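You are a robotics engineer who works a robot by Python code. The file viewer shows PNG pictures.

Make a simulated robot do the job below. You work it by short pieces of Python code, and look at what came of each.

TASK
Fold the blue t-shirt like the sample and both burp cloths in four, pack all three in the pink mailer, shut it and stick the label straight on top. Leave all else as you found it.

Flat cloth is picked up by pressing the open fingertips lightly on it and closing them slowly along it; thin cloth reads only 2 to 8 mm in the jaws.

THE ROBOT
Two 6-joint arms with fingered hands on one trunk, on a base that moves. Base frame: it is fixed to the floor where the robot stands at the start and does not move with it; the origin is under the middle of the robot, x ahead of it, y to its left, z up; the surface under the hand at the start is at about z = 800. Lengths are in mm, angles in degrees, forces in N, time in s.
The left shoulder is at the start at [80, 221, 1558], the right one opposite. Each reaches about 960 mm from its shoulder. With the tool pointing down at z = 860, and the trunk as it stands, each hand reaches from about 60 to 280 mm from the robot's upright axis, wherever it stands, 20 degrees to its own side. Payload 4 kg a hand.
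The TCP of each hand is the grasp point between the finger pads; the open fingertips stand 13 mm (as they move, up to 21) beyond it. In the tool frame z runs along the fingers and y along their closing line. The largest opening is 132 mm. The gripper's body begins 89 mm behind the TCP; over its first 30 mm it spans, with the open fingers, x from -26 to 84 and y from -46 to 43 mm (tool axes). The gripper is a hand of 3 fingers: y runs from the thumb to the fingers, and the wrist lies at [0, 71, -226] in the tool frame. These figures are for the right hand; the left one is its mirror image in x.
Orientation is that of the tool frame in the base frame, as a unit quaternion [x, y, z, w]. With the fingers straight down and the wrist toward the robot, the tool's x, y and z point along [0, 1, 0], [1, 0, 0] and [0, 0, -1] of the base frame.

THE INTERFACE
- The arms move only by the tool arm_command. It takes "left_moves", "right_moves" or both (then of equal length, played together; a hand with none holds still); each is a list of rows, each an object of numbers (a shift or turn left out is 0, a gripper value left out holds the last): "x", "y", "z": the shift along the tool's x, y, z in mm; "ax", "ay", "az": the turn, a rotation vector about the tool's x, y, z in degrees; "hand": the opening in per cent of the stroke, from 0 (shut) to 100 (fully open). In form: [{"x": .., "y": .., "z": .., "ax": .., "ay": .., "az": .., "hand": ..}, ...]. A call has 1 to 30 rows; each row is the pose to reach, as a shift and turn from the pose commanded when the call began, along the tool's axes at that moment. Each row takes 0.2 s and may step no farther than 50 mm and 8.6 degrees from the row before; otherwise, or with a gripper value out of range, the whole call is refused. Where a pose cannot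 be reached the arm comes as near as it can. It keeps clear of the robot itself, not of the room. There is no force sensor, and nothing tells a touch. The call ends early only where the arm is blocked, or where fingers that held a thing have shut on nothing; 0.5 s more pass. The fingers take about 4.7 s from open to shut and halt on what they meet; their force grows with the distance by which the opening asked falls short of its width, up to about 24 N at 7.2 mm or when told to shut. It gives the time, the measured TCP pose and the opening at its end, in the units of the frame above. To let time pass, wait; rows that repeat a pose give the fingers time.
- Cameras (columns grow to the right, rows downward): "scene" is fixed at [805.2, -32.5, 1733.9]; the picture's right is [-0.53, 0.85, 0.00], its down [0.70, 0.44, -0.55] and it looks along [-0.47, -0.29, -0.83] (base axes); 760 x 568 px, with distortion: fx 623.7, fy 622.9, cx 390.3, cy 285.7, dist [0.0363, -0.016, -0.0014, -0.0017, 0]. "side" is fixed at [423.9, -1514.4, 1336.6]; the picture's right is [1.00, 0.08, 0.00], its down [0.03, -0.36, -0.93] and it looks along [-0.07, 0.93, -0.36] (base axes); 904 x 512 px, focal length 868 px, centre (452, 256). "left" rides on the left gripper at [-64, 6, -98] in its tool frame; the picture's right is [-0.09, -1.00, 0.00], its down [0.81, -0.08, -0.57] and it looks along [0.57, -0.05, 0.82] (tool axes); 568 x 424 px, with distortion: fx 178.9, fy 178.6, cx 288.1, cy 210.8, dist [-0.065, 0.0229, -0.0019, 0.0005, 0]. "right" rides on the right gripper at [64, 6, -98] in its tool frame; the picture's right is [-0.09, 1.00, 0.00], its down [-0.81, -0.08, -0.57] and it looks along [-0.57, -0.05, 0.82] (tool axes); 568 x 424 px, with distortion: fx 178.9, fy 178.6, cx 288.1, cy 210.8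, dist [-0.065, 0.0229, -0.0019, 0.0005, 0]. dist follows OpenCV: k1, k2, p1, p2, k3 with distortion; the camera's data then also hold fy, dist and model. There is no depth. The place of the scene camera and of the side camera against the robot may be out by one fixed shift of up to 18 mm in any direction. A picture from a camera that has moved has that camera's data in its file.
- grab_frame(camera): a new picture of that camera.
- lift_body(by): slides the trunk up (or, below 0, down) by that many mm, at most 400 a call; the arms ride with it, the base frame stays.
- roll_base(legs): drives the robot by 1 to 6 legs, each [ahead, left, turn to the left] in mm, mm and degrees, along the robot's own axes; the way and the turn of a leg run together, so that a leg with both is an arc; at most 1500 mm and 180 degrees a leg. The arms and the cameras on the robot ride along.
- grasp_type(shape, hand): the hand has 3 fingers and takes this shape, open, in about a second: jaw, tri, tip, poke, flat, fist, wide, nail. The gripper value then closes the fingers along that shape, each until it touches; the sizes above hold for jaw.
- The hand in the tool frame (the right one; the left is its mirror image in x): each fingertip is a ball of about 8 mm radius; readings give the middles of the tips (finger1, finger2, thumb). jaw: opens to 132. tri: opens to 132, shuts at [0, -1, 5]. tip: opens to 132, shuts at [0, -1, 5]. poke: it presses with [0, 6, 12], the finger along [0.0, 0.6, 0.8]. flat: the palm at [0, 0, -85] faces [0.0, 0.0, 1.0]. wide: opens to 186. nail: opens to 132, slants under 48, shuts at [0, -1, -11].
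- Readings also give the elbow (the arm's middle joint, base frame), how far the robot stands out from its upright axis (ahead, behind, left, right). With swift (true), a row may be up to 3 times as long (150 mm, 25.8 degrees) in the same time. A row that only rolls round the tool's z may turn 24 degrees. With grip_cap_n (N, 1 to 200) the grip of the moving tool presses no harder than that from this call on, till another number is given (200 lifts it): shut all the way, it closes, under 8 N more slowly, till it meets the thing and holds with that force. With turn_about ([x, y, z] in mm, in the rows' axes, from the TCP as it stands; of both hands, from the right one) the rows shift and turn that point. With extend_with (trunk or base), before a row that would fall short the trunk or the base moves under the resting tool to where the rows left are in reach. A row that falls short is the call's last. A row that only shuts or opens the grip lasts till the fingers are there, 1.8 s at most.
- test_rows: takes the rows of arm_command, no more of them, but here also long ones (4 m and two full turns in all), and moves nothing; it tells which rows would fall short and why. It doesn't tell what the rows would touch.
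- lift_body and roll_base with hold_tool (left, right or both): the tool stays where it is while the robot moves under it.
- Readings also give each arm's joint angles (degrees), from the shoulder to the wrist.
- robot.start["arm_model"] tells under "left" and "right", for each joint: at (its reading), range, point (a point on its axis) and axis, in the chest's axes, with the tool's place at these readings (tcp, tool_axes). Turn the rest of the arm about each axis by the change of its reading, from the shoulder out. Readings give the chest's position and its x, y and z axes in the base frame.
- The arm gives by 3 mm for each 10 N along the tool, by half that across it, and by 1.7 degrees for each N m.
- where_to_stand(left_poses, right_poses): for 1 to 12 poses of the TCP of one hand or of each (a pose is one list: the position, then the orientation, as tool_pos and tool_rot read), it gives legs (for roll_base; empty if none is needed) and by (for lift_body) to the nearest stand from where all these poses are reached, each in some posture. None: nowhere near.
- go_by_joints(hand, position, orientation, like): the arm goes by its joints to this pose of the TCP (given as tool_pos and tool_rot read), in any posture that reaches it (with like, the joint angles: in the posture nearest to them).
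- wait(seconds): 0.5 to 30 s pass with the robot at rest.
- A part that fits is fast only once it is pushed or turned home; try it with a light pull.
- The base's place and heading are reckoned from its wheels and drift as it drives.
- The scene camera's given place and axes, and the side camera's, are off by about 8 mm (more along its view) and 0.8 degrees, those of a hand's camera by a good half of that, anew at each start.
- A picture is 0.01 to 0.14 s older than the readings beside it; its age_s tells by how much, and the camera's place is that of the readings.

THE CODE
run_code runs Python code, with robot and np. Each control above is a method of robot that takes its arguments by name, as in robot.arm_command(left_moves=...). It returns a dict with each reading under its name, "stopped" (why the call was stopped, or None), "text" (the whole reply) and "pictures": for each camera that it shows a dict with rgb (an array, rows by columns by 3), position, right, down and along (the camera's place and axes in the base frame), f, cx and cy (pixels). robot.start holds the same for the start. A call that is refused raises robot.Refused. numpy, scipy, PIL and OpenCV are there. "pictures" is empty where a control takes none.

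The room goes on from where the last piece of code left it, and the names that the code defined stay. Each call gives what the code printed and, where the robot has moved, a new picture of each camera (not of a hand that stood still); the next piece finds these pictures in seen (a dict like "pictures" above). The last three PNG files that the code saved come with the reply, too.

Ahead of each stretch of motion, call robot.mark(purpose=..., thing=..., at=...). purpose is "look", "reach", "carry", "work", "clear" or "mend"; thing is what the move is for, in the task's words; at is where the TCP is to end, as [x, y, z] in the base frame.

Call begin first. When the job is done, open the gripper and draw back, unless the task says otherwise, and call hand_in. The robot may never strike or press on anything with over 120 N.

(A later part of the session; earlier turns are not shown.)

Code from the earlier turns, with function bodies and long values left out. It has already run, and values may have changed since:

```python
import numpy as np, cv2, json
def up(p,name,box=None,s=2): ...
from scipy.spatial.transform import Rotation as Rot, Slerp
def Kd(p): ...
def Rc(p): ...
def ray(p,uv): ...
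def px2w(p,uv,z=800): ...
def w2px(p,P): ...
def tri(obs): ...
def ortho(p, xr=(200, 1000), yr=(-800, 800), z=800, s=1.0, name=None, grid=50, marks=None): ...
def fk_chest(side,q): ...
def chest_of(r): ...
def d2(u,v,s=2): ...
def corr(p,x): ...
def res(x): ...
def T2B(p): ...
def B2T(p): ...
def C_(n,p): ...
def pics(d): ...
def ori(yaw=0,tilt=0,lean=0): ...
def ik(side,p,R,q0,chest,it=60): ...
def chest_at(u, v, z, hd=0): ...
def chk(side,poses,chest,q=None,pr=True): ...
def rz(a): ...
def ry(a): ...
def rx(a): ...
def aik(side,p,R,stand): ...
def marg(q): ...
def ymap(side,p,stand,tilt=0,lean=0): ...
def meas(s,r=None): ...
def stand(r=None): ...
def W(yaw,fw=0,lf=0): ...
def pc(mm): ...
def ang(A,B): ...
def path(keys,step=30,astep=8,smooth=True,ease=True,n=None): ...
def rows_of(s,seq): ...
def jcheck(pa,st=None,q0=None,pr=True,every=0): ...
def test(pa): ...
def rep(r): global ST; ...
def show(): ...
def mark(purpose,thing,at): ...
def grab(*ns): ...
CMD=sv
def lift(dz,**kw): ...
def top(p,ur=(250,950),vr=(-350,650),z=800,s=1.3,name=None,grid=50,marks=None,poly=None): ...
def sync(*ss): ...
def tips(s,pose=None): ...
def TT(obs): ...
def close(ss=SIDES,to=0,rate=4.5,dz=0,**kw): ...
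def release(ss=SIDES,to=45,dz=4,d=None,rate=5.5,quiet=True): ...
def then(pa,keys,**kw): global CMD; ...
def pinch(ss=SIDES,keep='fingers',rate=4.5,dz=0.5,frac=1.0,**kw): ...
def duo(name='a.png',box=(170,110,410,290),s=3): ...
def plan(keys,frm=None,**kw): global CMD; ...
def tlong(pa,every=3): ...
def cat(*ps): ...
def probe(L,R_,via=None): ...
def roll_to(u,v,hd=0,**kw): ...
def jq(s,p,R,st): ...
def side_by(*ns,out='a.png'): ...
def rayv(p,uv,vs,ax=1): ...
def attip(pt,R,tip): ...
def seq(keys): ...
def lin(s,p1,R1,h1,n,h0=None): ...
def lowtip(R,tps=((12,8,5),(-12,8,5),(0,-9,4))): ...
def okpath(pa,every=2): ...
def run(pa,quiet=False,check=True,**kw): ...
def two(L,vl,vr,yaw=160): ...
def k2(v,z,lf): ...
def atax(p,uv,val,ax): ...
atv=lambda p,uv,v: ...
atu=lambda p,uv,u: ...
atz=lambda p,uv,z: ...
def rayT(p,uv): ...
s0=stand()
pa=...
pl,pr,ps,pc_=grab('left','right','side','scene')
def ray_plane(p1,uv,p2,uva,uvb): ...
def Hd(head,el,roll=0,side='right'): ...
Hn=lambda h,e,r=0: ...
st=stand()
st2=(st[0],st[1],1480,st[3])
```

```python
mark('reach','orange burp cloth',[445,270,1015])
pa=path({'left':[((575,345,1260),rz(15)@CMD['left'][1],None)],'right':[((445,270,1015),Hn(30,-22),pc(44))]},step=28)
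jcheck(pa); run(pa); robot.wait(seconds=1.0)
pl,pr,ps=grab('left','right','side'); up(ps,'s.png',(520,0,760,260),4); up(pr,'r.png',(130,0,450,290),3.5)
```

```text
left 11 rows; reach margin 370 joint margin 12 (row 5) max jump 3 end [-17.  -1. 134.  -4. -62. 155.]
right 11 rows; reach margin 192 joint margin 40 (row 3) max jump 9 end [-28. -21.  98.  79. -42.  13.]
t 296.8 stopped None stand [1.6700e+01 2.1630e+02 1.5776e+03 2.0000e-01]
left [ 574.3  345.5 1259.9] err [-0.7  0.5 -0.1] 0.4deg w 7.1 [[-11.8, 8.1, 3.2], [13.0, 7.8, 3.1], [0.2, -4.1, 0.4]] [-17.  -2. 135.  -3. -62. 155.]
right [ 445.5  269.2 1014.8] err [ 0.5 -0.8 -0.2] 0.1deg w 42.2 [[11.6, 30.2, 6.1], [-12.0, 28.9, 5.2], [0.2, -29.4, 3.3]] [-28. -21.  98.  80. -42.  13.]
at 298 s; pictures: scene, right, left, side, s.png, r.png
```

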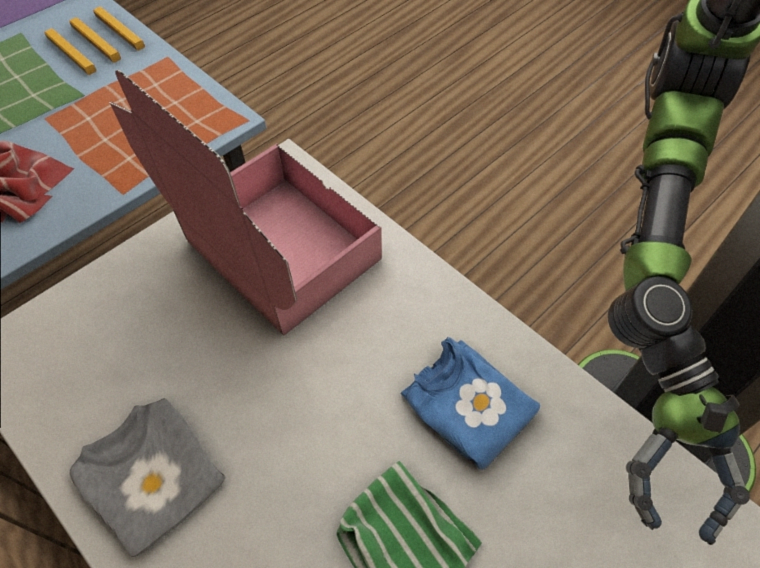

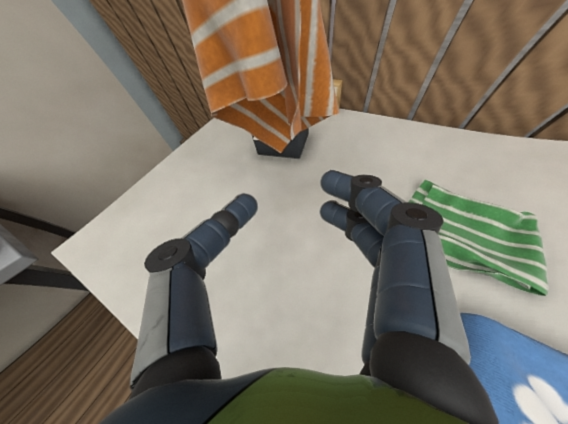

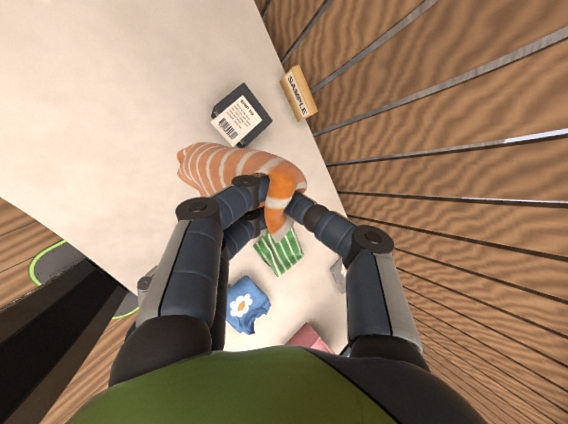

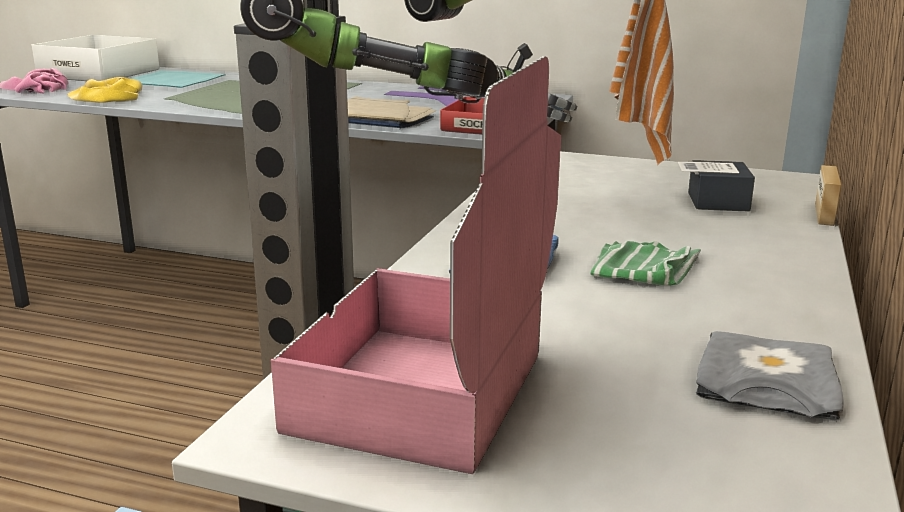

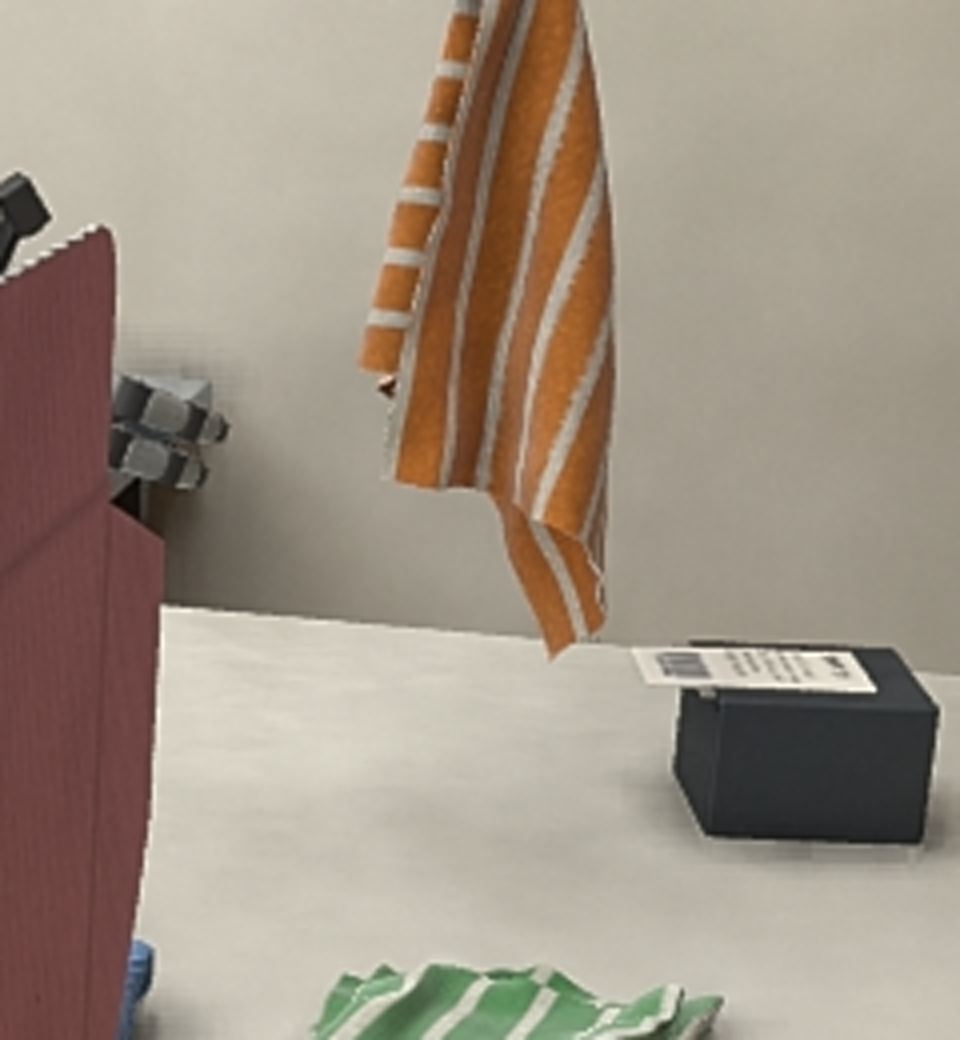

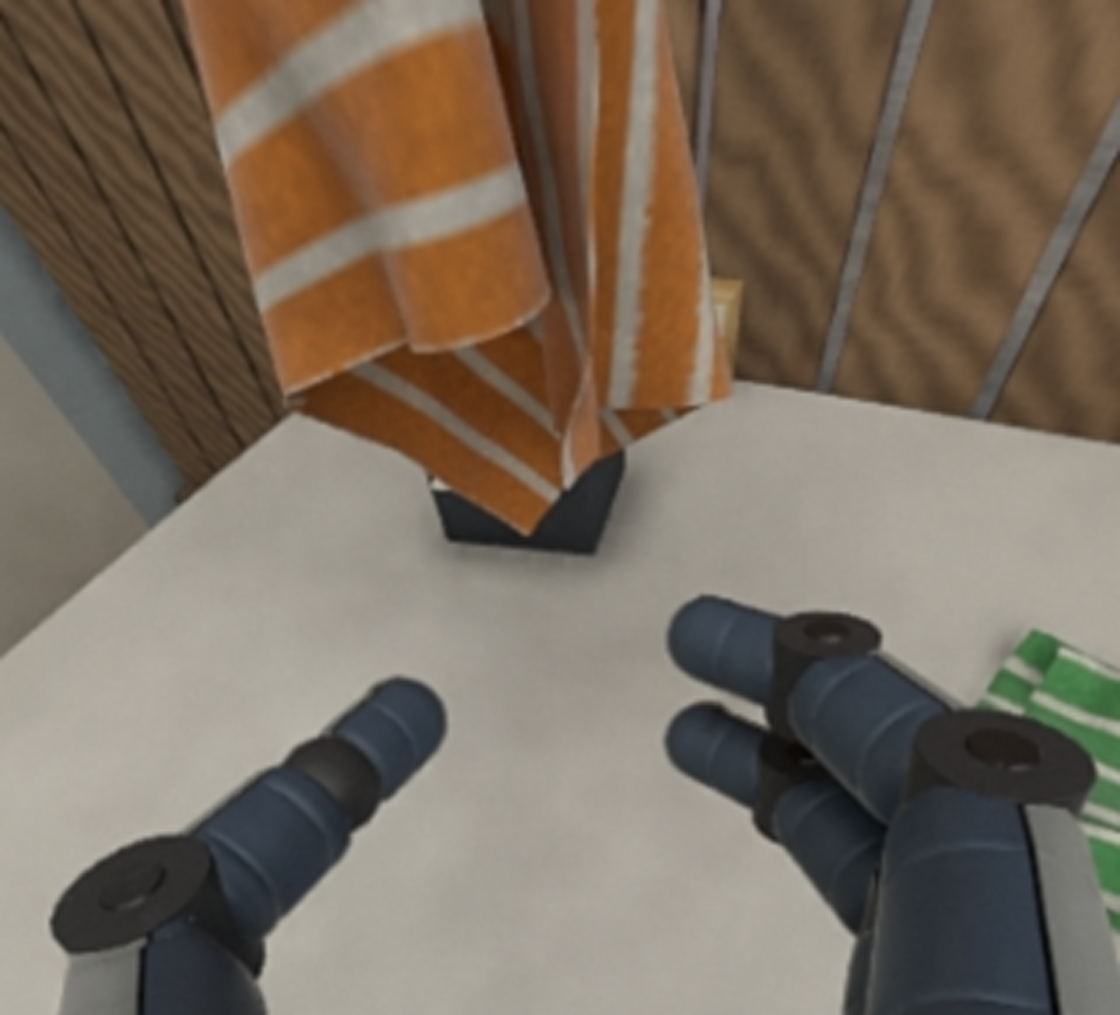

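```python
for n,a,b in (('B',(291.5,139),(615,119.5)),('B+1',(301,130),(630.5,121.5)),('B+2',(307,116),(640.5,122)),('C',(287,85.5),(610,92)),('D',(280.5,152.5),(657.5,164.5)),('edge up',(299,105),(618,100))):
    print(n,TT([(pr,a),(ps,b)]))
for uv in ((616.5,110),(618.5,98),(621,85),(626,62)): print(ray_plane(ps,uv,pr,(292,132),(299,105)),ray_plane(ps,uv,pr,(299,105),(299,30)))
up(pr,'r.png',(260,60,350,165),9); up(ps,'s.png',(600,70,680,140),10)
```

```text
B (array([541.9, 321.4, 987.6]), [1.4, 1.4])
B+1 (array([570.5, 323.5, 983.5]), [0.7, 0.7])
B+2 (array([591. , 324.7, 986.7]), [2.5, 2.5])
C (array([ 530.3,  314.1, 1044.4]), [4.4, 4.4])
D (array([623.2, 396.4, 885.7]), [0.8, 0.8])
edge up (array([ 545.5,  312. , 1026.4]), [0.1, 0.1])
[ 543.2  318.  1005.7] [ 544.   312.2 1006.8]
[ 546.3  311.  1030.3] [ 546.1  312.1 1030.1]
[ 550.2  303.8 1056.5] [ 549.   312.4 1055. ]
[ 558.   291.7 1101.5] [ 555.1  313.2 1098.4]
at 298 s; pictures: r.png, s.png
```

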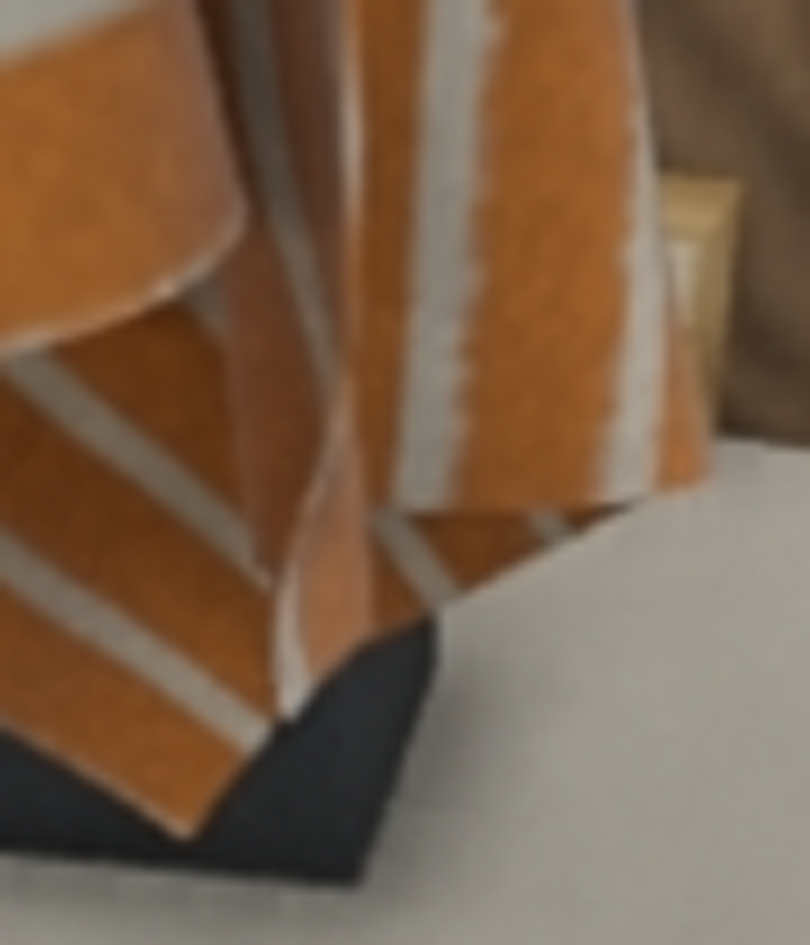

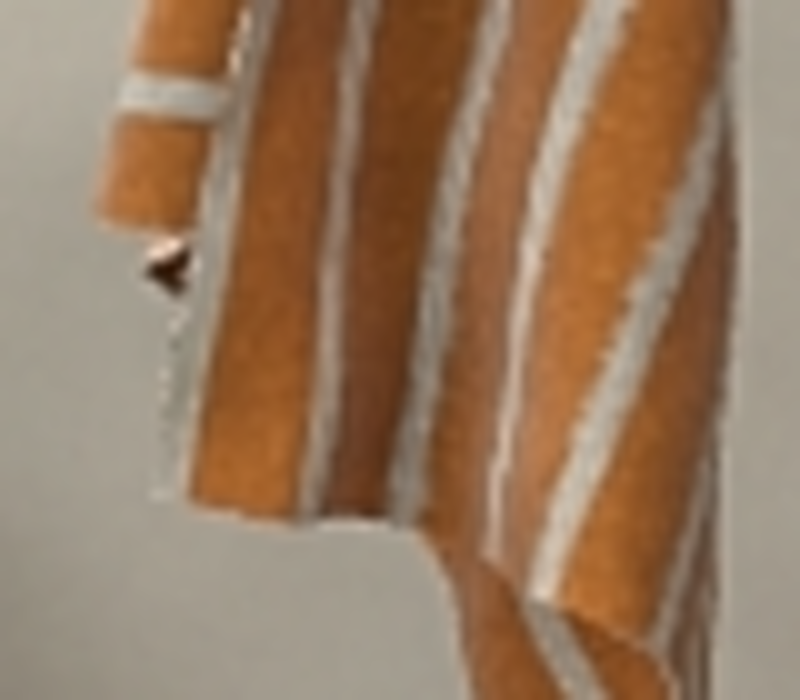

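```python
mark('reach','orange burp cloth',[553,323,1002])
Rg=Hn(20,-12)
pa=path({'right':[((505,305,1008),Rg,None),((553,323,1002),Rg,None)]},step=20)
jcheck(pa); run(pa)
pr,ps=grab('right','side'); up(pr,'r0.png',(170,70,410,290),3.5)
run({'right':lin('right',CMD['right'][0],Rg,0,1)})
pr,ps=grab('right','side'); up(pr,'r1.png',(170,70,410,290),3.5); side_by('r0.png','r1.png',out='t.png'); up(ps,'s.png',(560,50,700,170),6)
```

```text
right 8 rows; reach margin 99 joint margin 46 (row 0) max jump 10 end [-34.  -3.  73. 109. -28. -18.]
t 300.5 stopped None stand [1.6700e+01 2.1630e+02 1.5776e+03 2.0000e-01]
left [ 574.2  346.  1259.8] err [-0.8  1.  -0.2] 0.4deg w 7.1 [[-11.8, 8.1, 3.2], [13.0, 7.8, 3.1], [0.2, -4.1, 0.4]] [-17.  -2. 135.  -3. -62. 155.]
right [ 554.2  322.1 1001.9] err [ 1.2 -0.9 -0.1] 0.3deg w 42.5 [[11.6, 30.2, 6.1], [-12.0, 28.9, 5.2], [0.2, -29.4, 3.3]] [-34.  -3.  74. 108. -28. -17.]
t 303.2 stopped None stand [1.6700e+01 2.1630e+02 1.5776e+03 2.0000e-01]
left [ 574.1  345.9 1259.8] err [-0.9  0.9 -0.2] 0.4deg w 7.1 [[-11.8, 8.1, 3.2], [13.0, 7.8, 3.1], [0.2, -4.1, 0.4]] [-17.  -2. 135.  -3. -62. 155.]
right [ 554.1  322.2 1001.8] err [ 1.1 -0.8 -0.2] 0.2deg w 0.0 [[11.9, 2.1, 5.5], [-11.7, 3.0, 5.1], [0.0, -5.4, 4.5]] [-34.  -3.  73. 108. -28. -17.]
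at 305 s; pictures: scene, right, side, t.png, s.png
```

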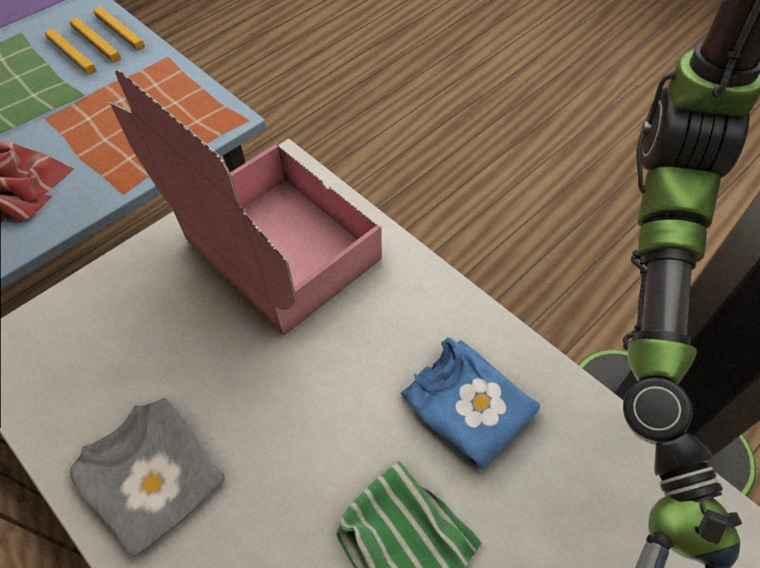

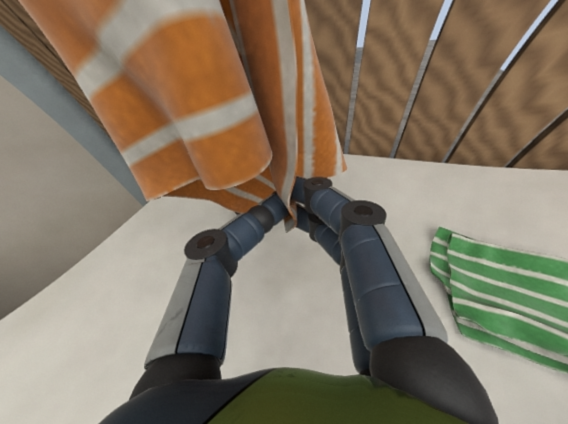

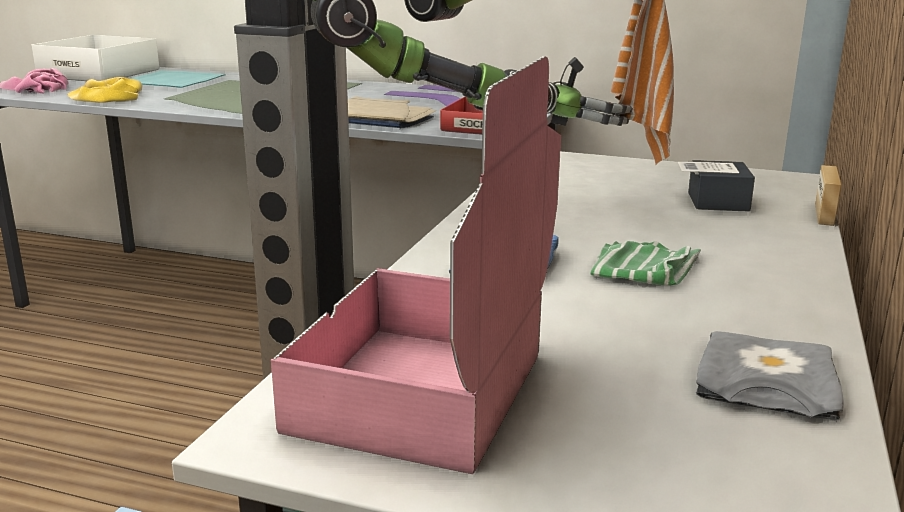

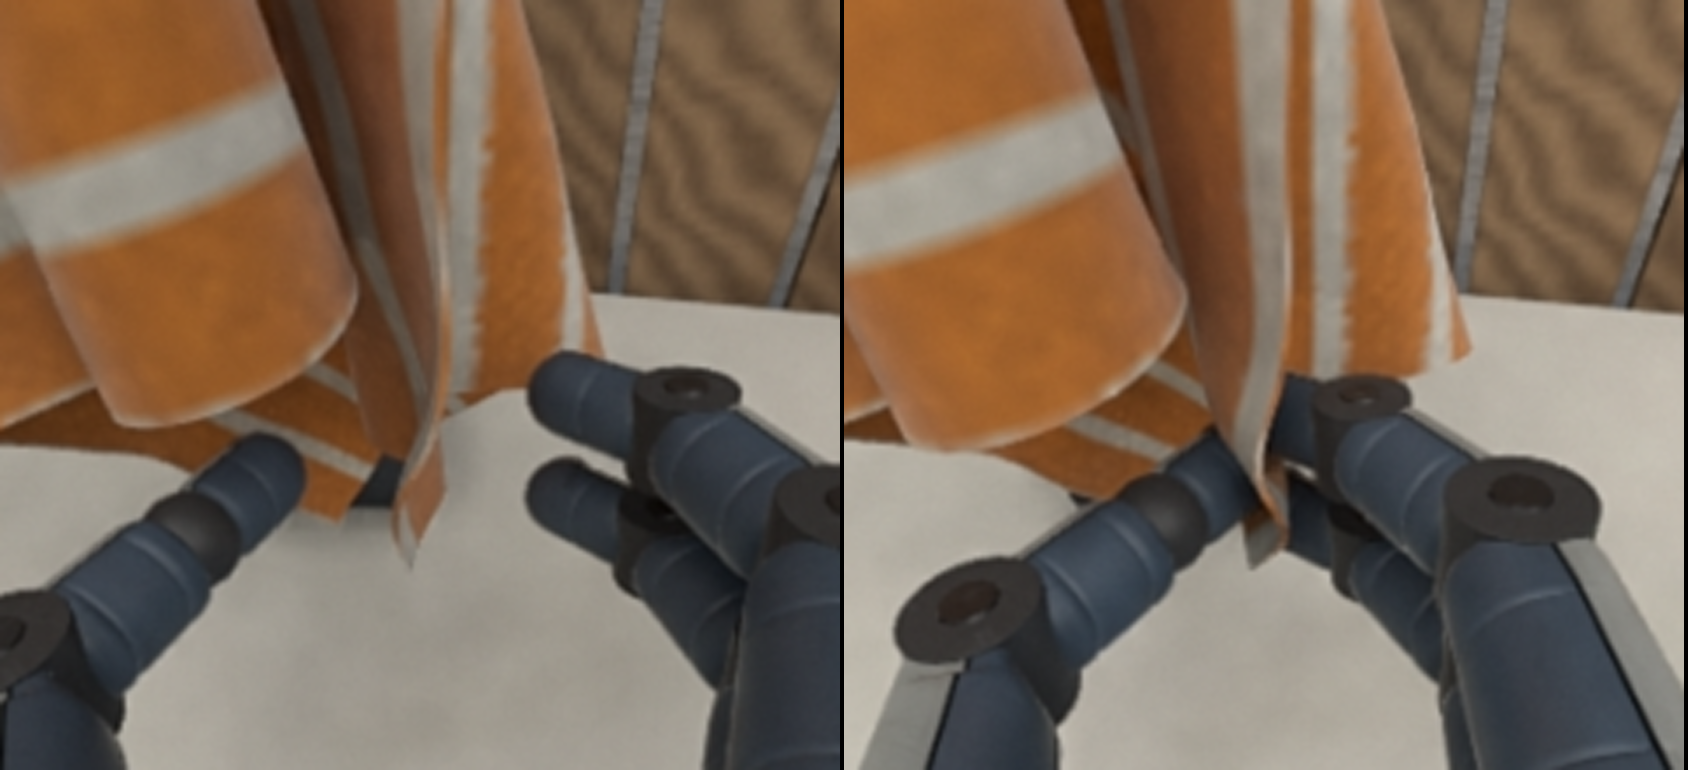

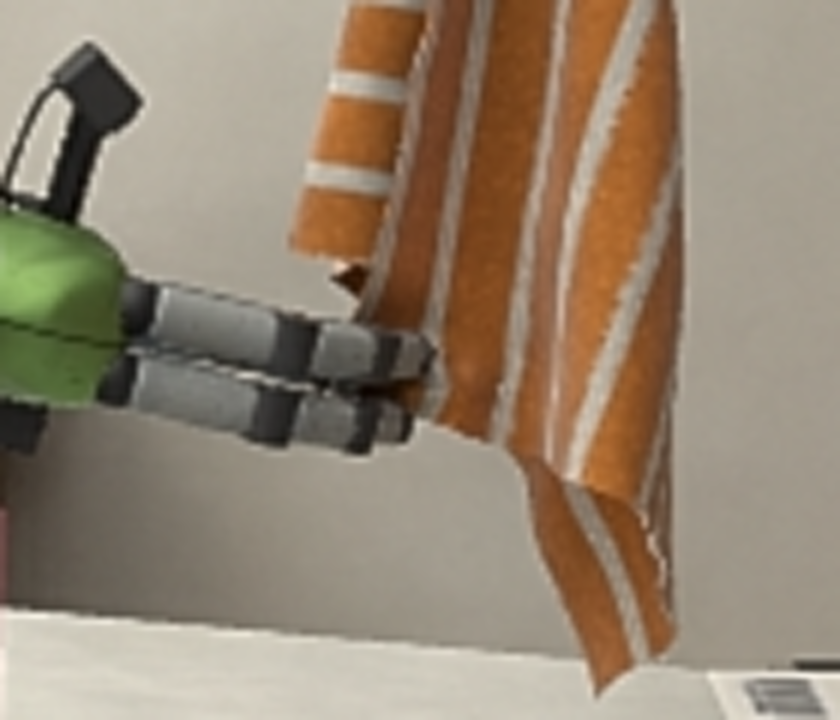

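```python
mark('carry','orange burp cloth',[565,300,1255])
KL=[((555,420,1235),W(145,35),None),((535,480,1140),W(135,30),None),((520,440,1045),W(125,32,-12),None)]
KR=[((545,255,1045),Hn(12,-22,-30),None),((548,228,1150),Hn(5,-30,-70),None),((565,300,1250),Hn(0,-32,-100),None)]
pa=path({'left':KL,'right':KR},step=28)
print([round(np.linalg.norm(a[0]-b[0])) for a,b in zip(pa['left'],pa['right'])]); jcheck(pa,every=3); print(KR[-1][1].round(2))
```

```text
[258, 256, 254, 253, 250, 247, 245, 246, 250, 253, 251, 248, 245, 248, 252]
   left 0 [ 572.  356. 1259.] [-15.  -2. 135.   0. -62. 153.]
   left 3 [ 558.  411. 1240.] [  2.  -7. 136.  25. -63. 139.]
   left 6 [ 545.  457. 1197.] [ 13.  -9. 132.  40. -67. 123.]
   left 9 [ 534.  480. 1135.] [ 19. -11. 124.  48. -69. 108.]
   left 12 [ 524.  462. 1076.] [ 21. -13. 115.  61. -68.  92.]
left 15 rows; reach margin 243 joint margin 10 (row 2) max jump 8 end [ 20. -14. 109.  66. -67.  85.]
   right 0 [ 551.  312. 1005.] [-33.  -5.  77.  97. -27.  -8.]
   right 3 [ 545.  261. 1037.] [-30. -11.  97.  38. -38.  39.]
   right 6 [ 546.  237. 1090.] [-30.  -9. 111.  15. -65.  46.]
   right 9 [ 548.  228. 1156.] [-34.  -1. 119.   0. -94.  41.]
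   right 12 [ 558.  266. 1218.] [ -41.   11.  117.  -13. -113.   32.]
right 15 rows; reach margin 113 joint margin -4 (row 14) max jump 24 end [ -45.   19.  111.  -20. -120.   27.]
[[-0.09  0.52  0.85]
 [ 0.98  0.17  0.  ]
 [-0.15  0.84 -0.53]]
at 305 s; pictures: none, as the robot has not moved
```

```python
st=stand()
for p in ((565,300,1250),(560,230,1250)):
  for h,e,r in ((0,-10,-100),(0,-15,-135),(15,-10,-135),(15,-20,-135),(0,-20,-160),(20,-20,-170)):
    print(p,h,e,r,jq('right',np.array(p,float),Hn(h,e,r),st))
```

```text
(565, 300, 1250) 0 -10 -100 (array([-51.,   9., 112., -35., -97.,  34.]), 259)
(565, 300, 1250) 0 -15 -135 (array([ -53.,   13.,  106.,  -54., -108.,    4.]), 229)
(565, 300, 1250) 15 -10 -135 (array([-50.,   5., 114., -50., -92.,  -4.]), 267)
(565, 300, 1250) 15 -20 -135 (array([ -49.,    9.,  115.,  -45., -102.,  -13.]), 271)
(565, 300, 1250) 0 -20 -160 (array([ -55.,   15.,  103.,  -68., -109.,  -20.]), 213)
(565, 300, 1250) 20 -20 -170 (array([-50.,   5., 114., -63., -87., -39.]), 266)
(560, 230, 1250) 0 -10 -100 (array([-44.,   1., 122., -32., -95.,  28.]), 306)
(560, 230, 1250) 0 -15 -135 (array([ -48.,    5.,  117.,  -53., -106.,   -1.]), 279)
(560, 230, 1250) 15 -10 -135 (array([-43.,  -3., 123., -46., -88.,  -9.]), 312)
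(560, 230, 1250) 15 -20 -135 (array([-42.,   2., 124., -42., -99., -18.]), 318)
(560, 230, 1250) 0 -20 -160 (array([ -49.,    7.,  114.,  -66., -106.,  -25.]), 264)
(560, 230, 1250) 20 -20 -170 (array([-43.,  -3., 123., -59., -82., -43.]), 311)
at 305 s; pictures: none, as the robot has not moved
```

```python
KL=[((555,415,1235),W(145,35),None),((535,465,1140),W(135,30),None),((525,405,1048),W(125,36,-15),None)]
KR=[((545,250,1045),Hn(14,-18,-35),None),((548,215,1150),Hn(12,-20,-80),None),((560,260,1250),Hn(12,-18,-122),None)]
pa=path({'left':KL,'right':KR},step=28)
print(max(round(np.linalg.norm(a[0]-b[0])) for a,b in zip(pa['left'],pa['right']))); jcheck(pa)
run(pa,quiet=True)
mark('clear','orange burp cloth',[455,430,1040])
run({'left':lin('left',CMD['left'][0],CMD['left'][1],pc(44),1)},quiet=True)
Hl=lambda h,e,r=0: Hd(h,e,180+r,side='left')
pa=path({'left':[((475,440,1065),None,None),((445,425,1030),Hl(-38,-25),None)]},step=25); jcheck(pa); run(pa)
robot.wait(seconds=1.5)
pl,pr,ps,pc_=grab('left','right','side','scene'); up(ps,'s.png',(520,0,760,260),4); up(pl,'l.png',(130,0,450,290),3.5)
```

```text
258
left 17 rows; reach margin 240 joint margin 10 (row 2) max jump 7 end [ 15. -16. 109.  71. -61.  81.]
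right 17 rows; reach margin 111 joint margin 14 (row 16) max jump 21 end [ -45.    5.  121.  -37. -102.   -2.]
left 13 rows; reach margin 186 joint margin 3 (row 12) max jump 9 end [  36.  -13.   96.   66. -113.    0.]
t 316.4 stopped None stand [1.6700e+01 2.1630e+02 1.5776e+03 2.0000e-01]
left [ 444.5  425.5 1030. ] err [-0.5  0.5  0. ] 0.5deg w 44.0 [[-11.8, 29.5, 5.0], [11.6, 30.9, 5.3], [0.1, -31.6, 4.6]] [  36.  -14.   96.   66. -113.   -0.]
right [ 560.6  259.9 1249.8] err [ 0.6 -0.1 -0.2] 0.2deg w 0.0 [[11.4, 0.4, 5.6], [-12.4, 3.9, 5.4], [0.3, -4.1, 3.0]] [ -45.    5.  121.  -38. -102.   -2.]
at 321 s; pictures: scene, right, left, side, s.png, l.png
```

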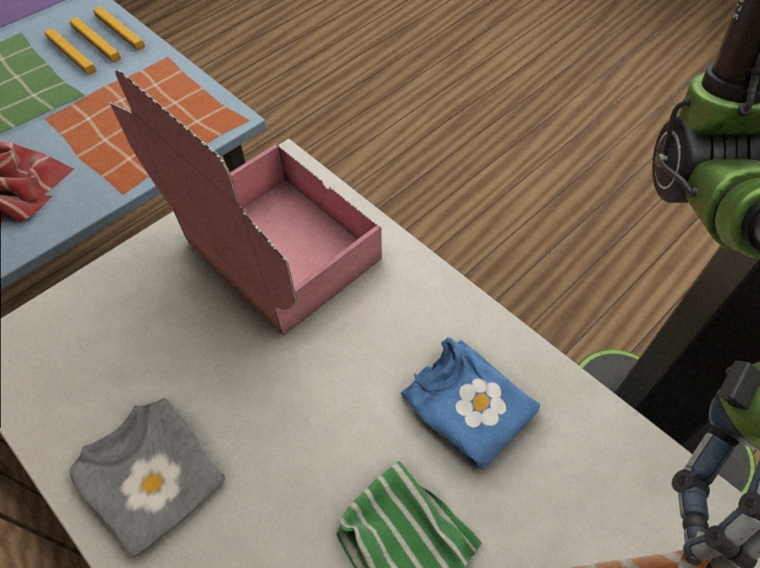

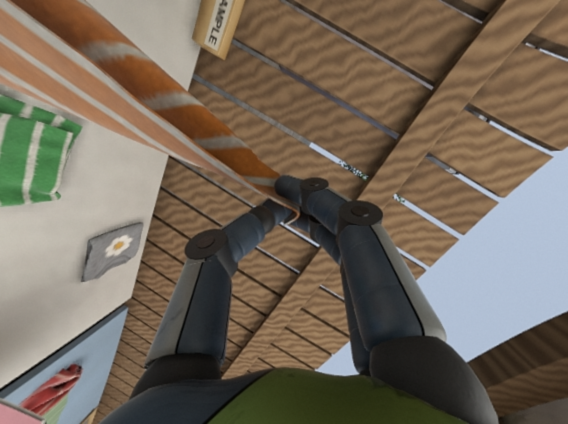

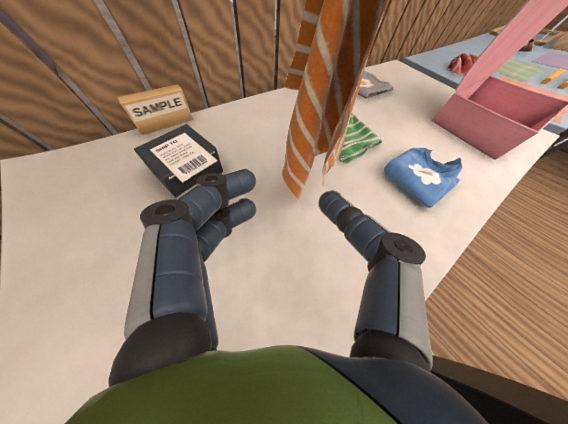

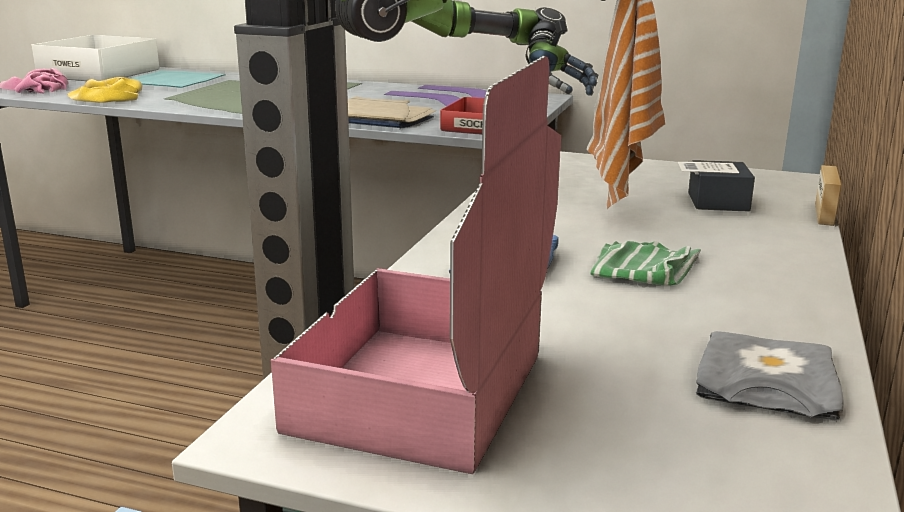

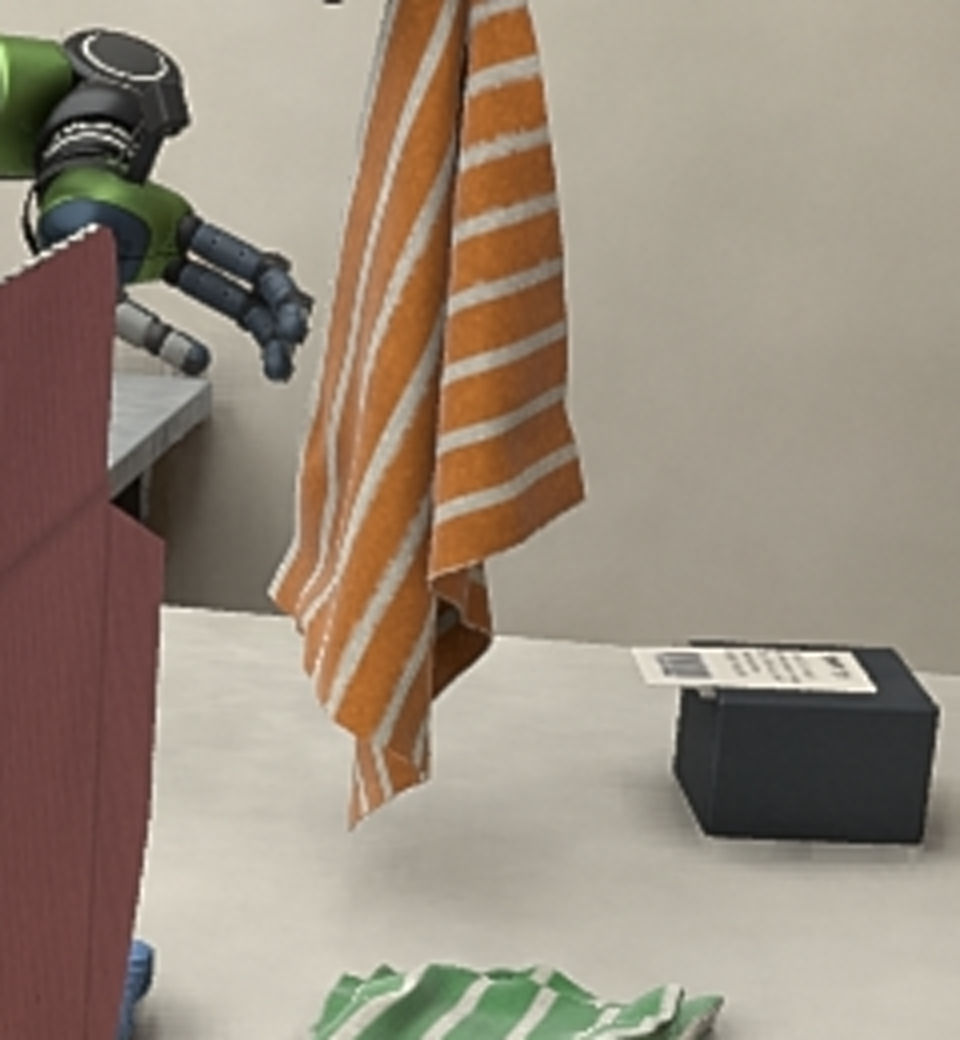

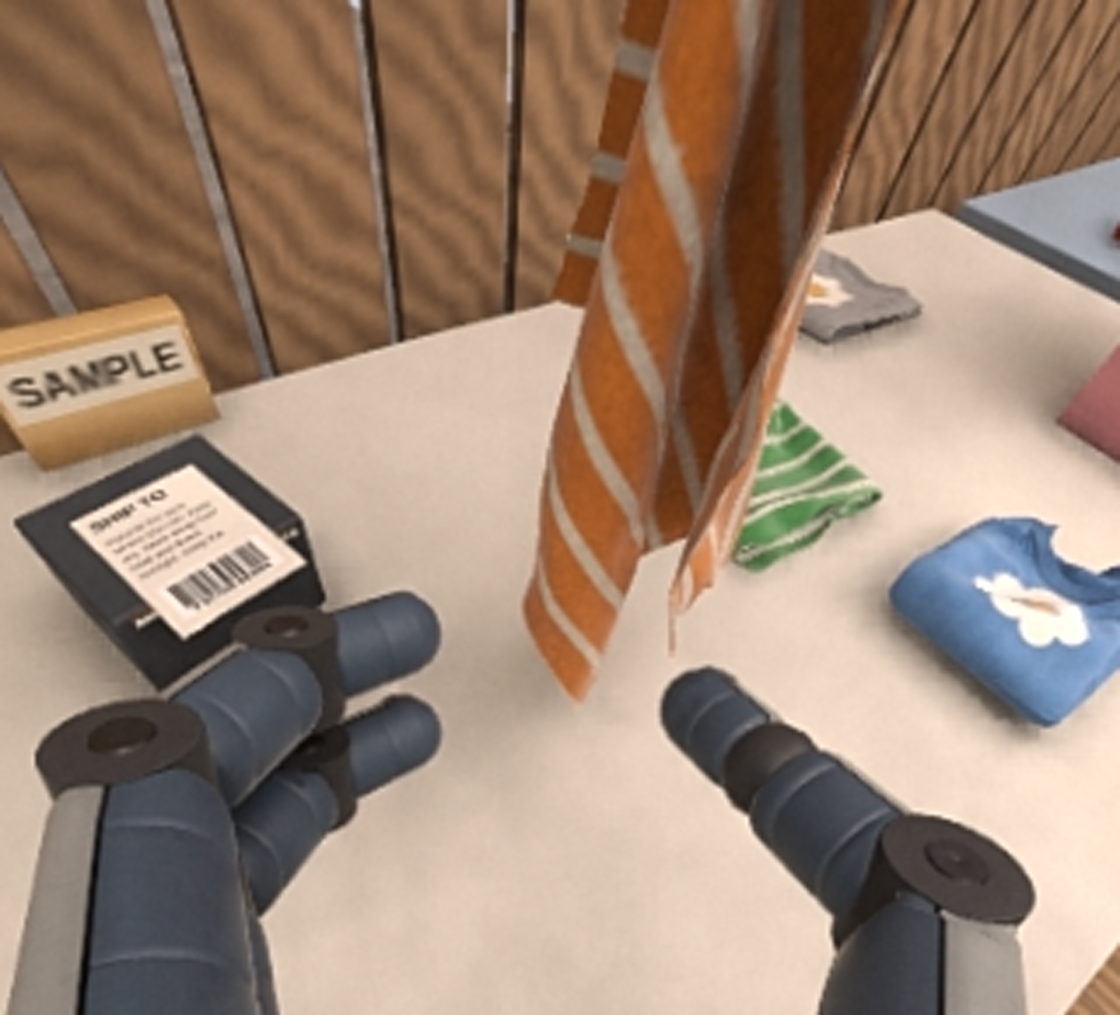

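```python
up(pl,'l.png',(300,110,370,200),10); up(ps,'s.png',(578,110,638,190),11); side_by('l.png','s.png',out='t.png')
for n,a,b in (('A',(321.7,186.5),(586.5,148)),('A+1',(326,174),(594,157.5)),('A+2',(332,166),(599,169)),('C',(295.5,200.5),(607.5,207)),('D',(288.5,86),(666,124))):
    print(n,TT([(pl,a),(ps,b)]))
print(B2T(pl['position']))
st=stand()
for h in (-30,-45,-60):
    print(h,[jq('left',np.array([500,290,965.]),Hl(h,e),st) for e in (-25,-10,0)])
```

```text
A (array([490.7, 317.2, 926.7]), [1.0, 1.0])
A+1 (array([511.5, 286.2, 916.5]), [0.6, 0.6])
A+2 (array([527.6, 252.3, 903.4]), [0.1, 0.1])
C (array([542.9, 307.7, 812.9]), [2.2, 2.2])
D (array([642. , 277.5, 993.7]), [0.3, 0.3])
[ 398.66598274  469.08845938 1131.6105276 ]
-30 [(array([  3., -14.,  85.,  76., -72.,   3.]), 142), (array([  6., -11.,  72.,  90., -74., -21.]), 97), (array([  6.,  -7.,  60.,  98., -79., -38.]), 62)]
-45 [(array([  9.,  -6.,  78.,  70., -90.,  -2.]), 117), (array([ 11.,  -3.,  64.,  80., -92., -23.]), 73), (array([ 12.,   2.,  50.,  86., -96., -38.]), 39)]
-60 [(array([  10.,    2.,   69.,   64., -104.,   -9.]), 86), (array([  13.,    7.,   52.,   71., -106.,  -28.]), 43), (array([  13.,   16.,   31.,   74., -107.,  -46.]), 10)]
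at 321 s; pictures: t.png
```

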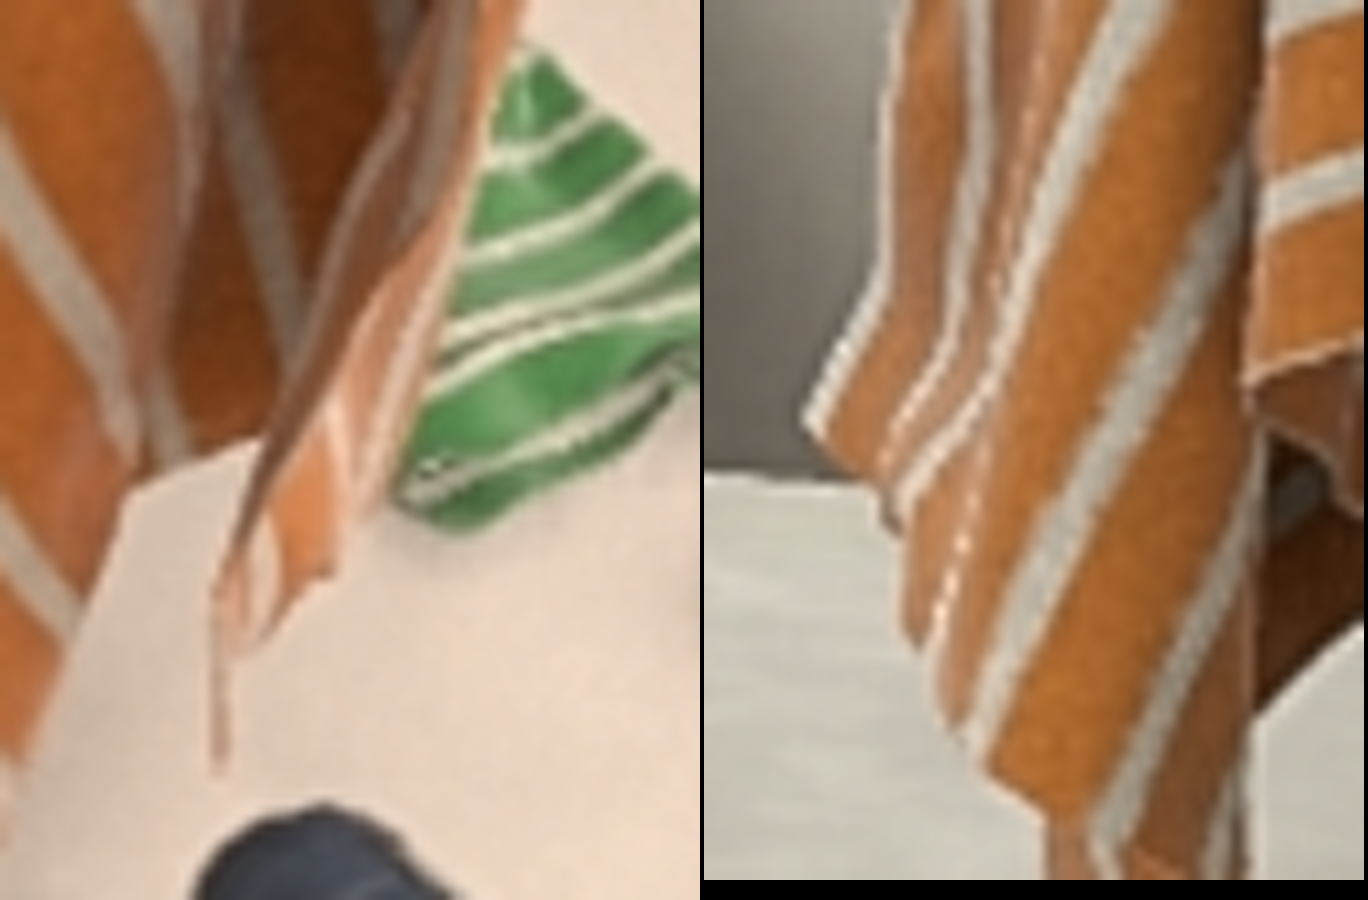

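```python
mark('reach','orange burp cloth',[498,299,938])
Rg=Hl(-52,-20); tg=np.array([503.7,299.7,937.5])-3*Rg[:,2]-5*Rg[:,1]
pa=path({'left':[(tg-55*Rg[:,2],Rg,pc(37)),(tg,Rg,None)]},step=20)
jcheck(pa); run(pa)
pl,ps=grab('left','side'); up(pl,'l0.png',(170,70,410,290),3.5); up(ps,'s.png',(550,90,670,210),6); side_by('l0.png','s.png',out='t.png')
```

```text
left 10 rows; reach margin 67 joint margin 4 (row 0) max jump 4 end [ 12.   1.  62.  69. -97. -17.]
t 325.5 stopped None stand [1.6800e+01 2.1630e+02 1.5776e+03 2.0000e-01]
left [498.  298.7 938.2] err [ 0.  -0.1 -0.3] 0.2deg w 39.7 [[-11.6, 27.5, 4.5], [12.1, 26.3, 4.6], [0.8, -27.9, 4.3]] [ 12.   1.  63.  69. -97. -17.]
right [ 560.6  259.8 1249.8] err [ 0.6 -0.2 -0.2] 0.2deg w 0.0 [[11.4, 0.4, 5.6], [-12.4, 3.9, 5.4], [0.3, -4.1, 3.0]] [ -45.    4.  121.  -38. -102.   -2.]
at 325 s; pictures: scene, left, side, t.png
```

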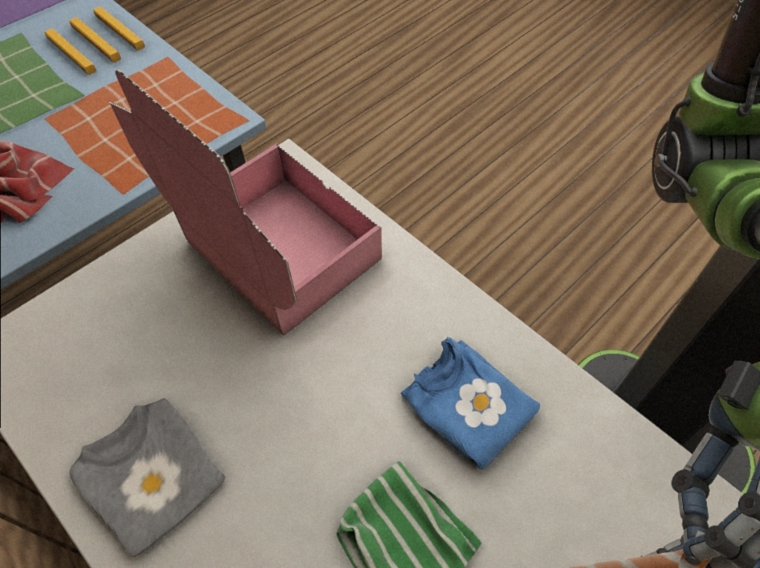

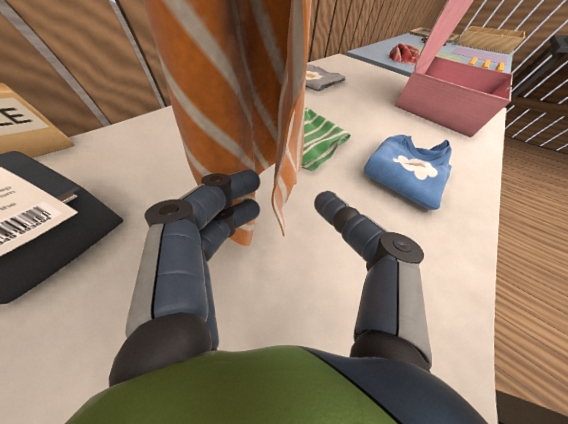

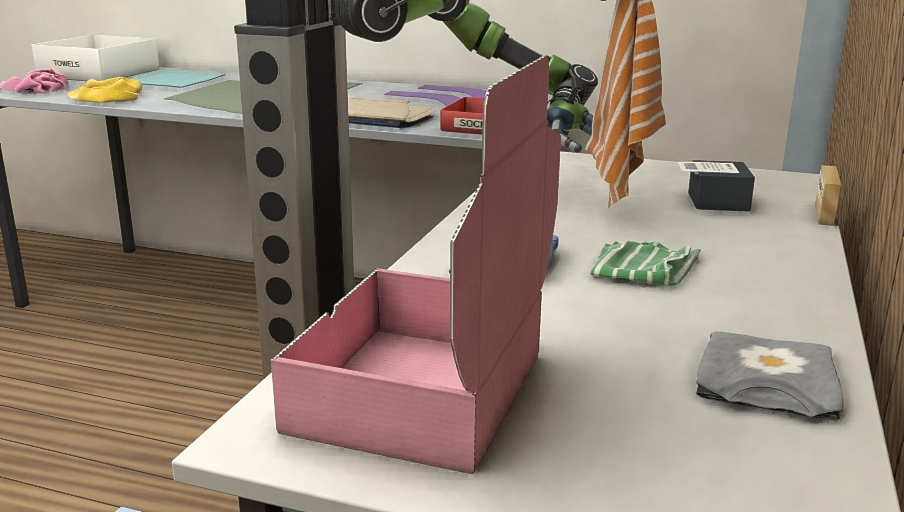

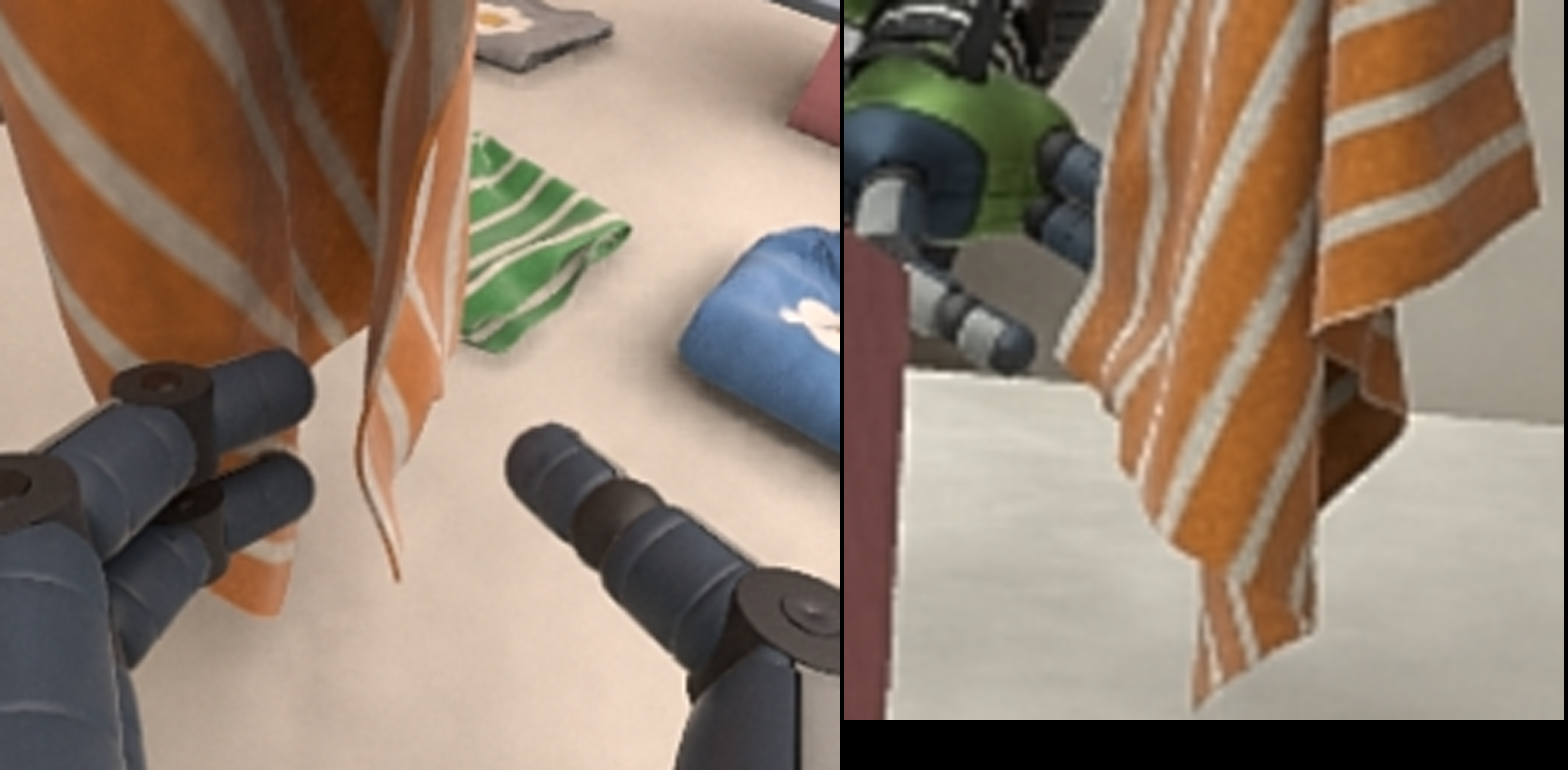

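```python
A_=TT([(pl,(283.7,235.5)),(ps,(585.6,148))]); print(A_, Rg.T@(A_[0]-meas('left')[0]))
print(tips('left'), TT([(pl,(324,201)),(ps,(577.3,147.5))]))
run({'left':lin('left',CMD['left'][0]+3*Rg[:,2]+3*Rg[:,1],Rg,0,1)})
pl,ps=grab('left','side'); up(pl,'l0.png',(170,70,410,290),3.5); up(ps,'s.png',(550,90,670,210),6); side_by('l0.png','s.png',out='t.png')
```

```text
(array([488.5, 311.7, 927.4]), [0.4, 0.4]) [ 15.65166439   0.47674346 -11.42550696]
[array([524.75084348, 309.21379221, 947.53290027]), array([518.8779804 , 314.72468741, 925.21072489]), array([478.3535203 , 278.58596625, 936.03574068])] (array([480.7, 274.8, 936.3]), [1.5, 1.5])
t 326.2 stopped None stand [1.6800e+01 2.1630e+02 1.5776e+03 2.0000e-01]
left [502.3 298.7 937.6] err [0.2 0.2 0.1] 0.2deg w 26.4 [[-12.1, 20.0, 5.2], [11.8, 18.7, 4.9], [0.1, -21.7, 4.8]] [ 12.   1.  62.  69. -97. -17.]
right [ 560.7  259.8 1249.7] err [ 0.7 -0.2 -0.3] 0.2deg w 0.0 [[11.4, 0.4, 5.6], [-12.4, 3.9, 5.4], [0.3, -4.1, 3.0]] [ -45.    5.  121.  -38. -102.   -2.]
at 328 s; pictures: scene, left, side, t.png
```

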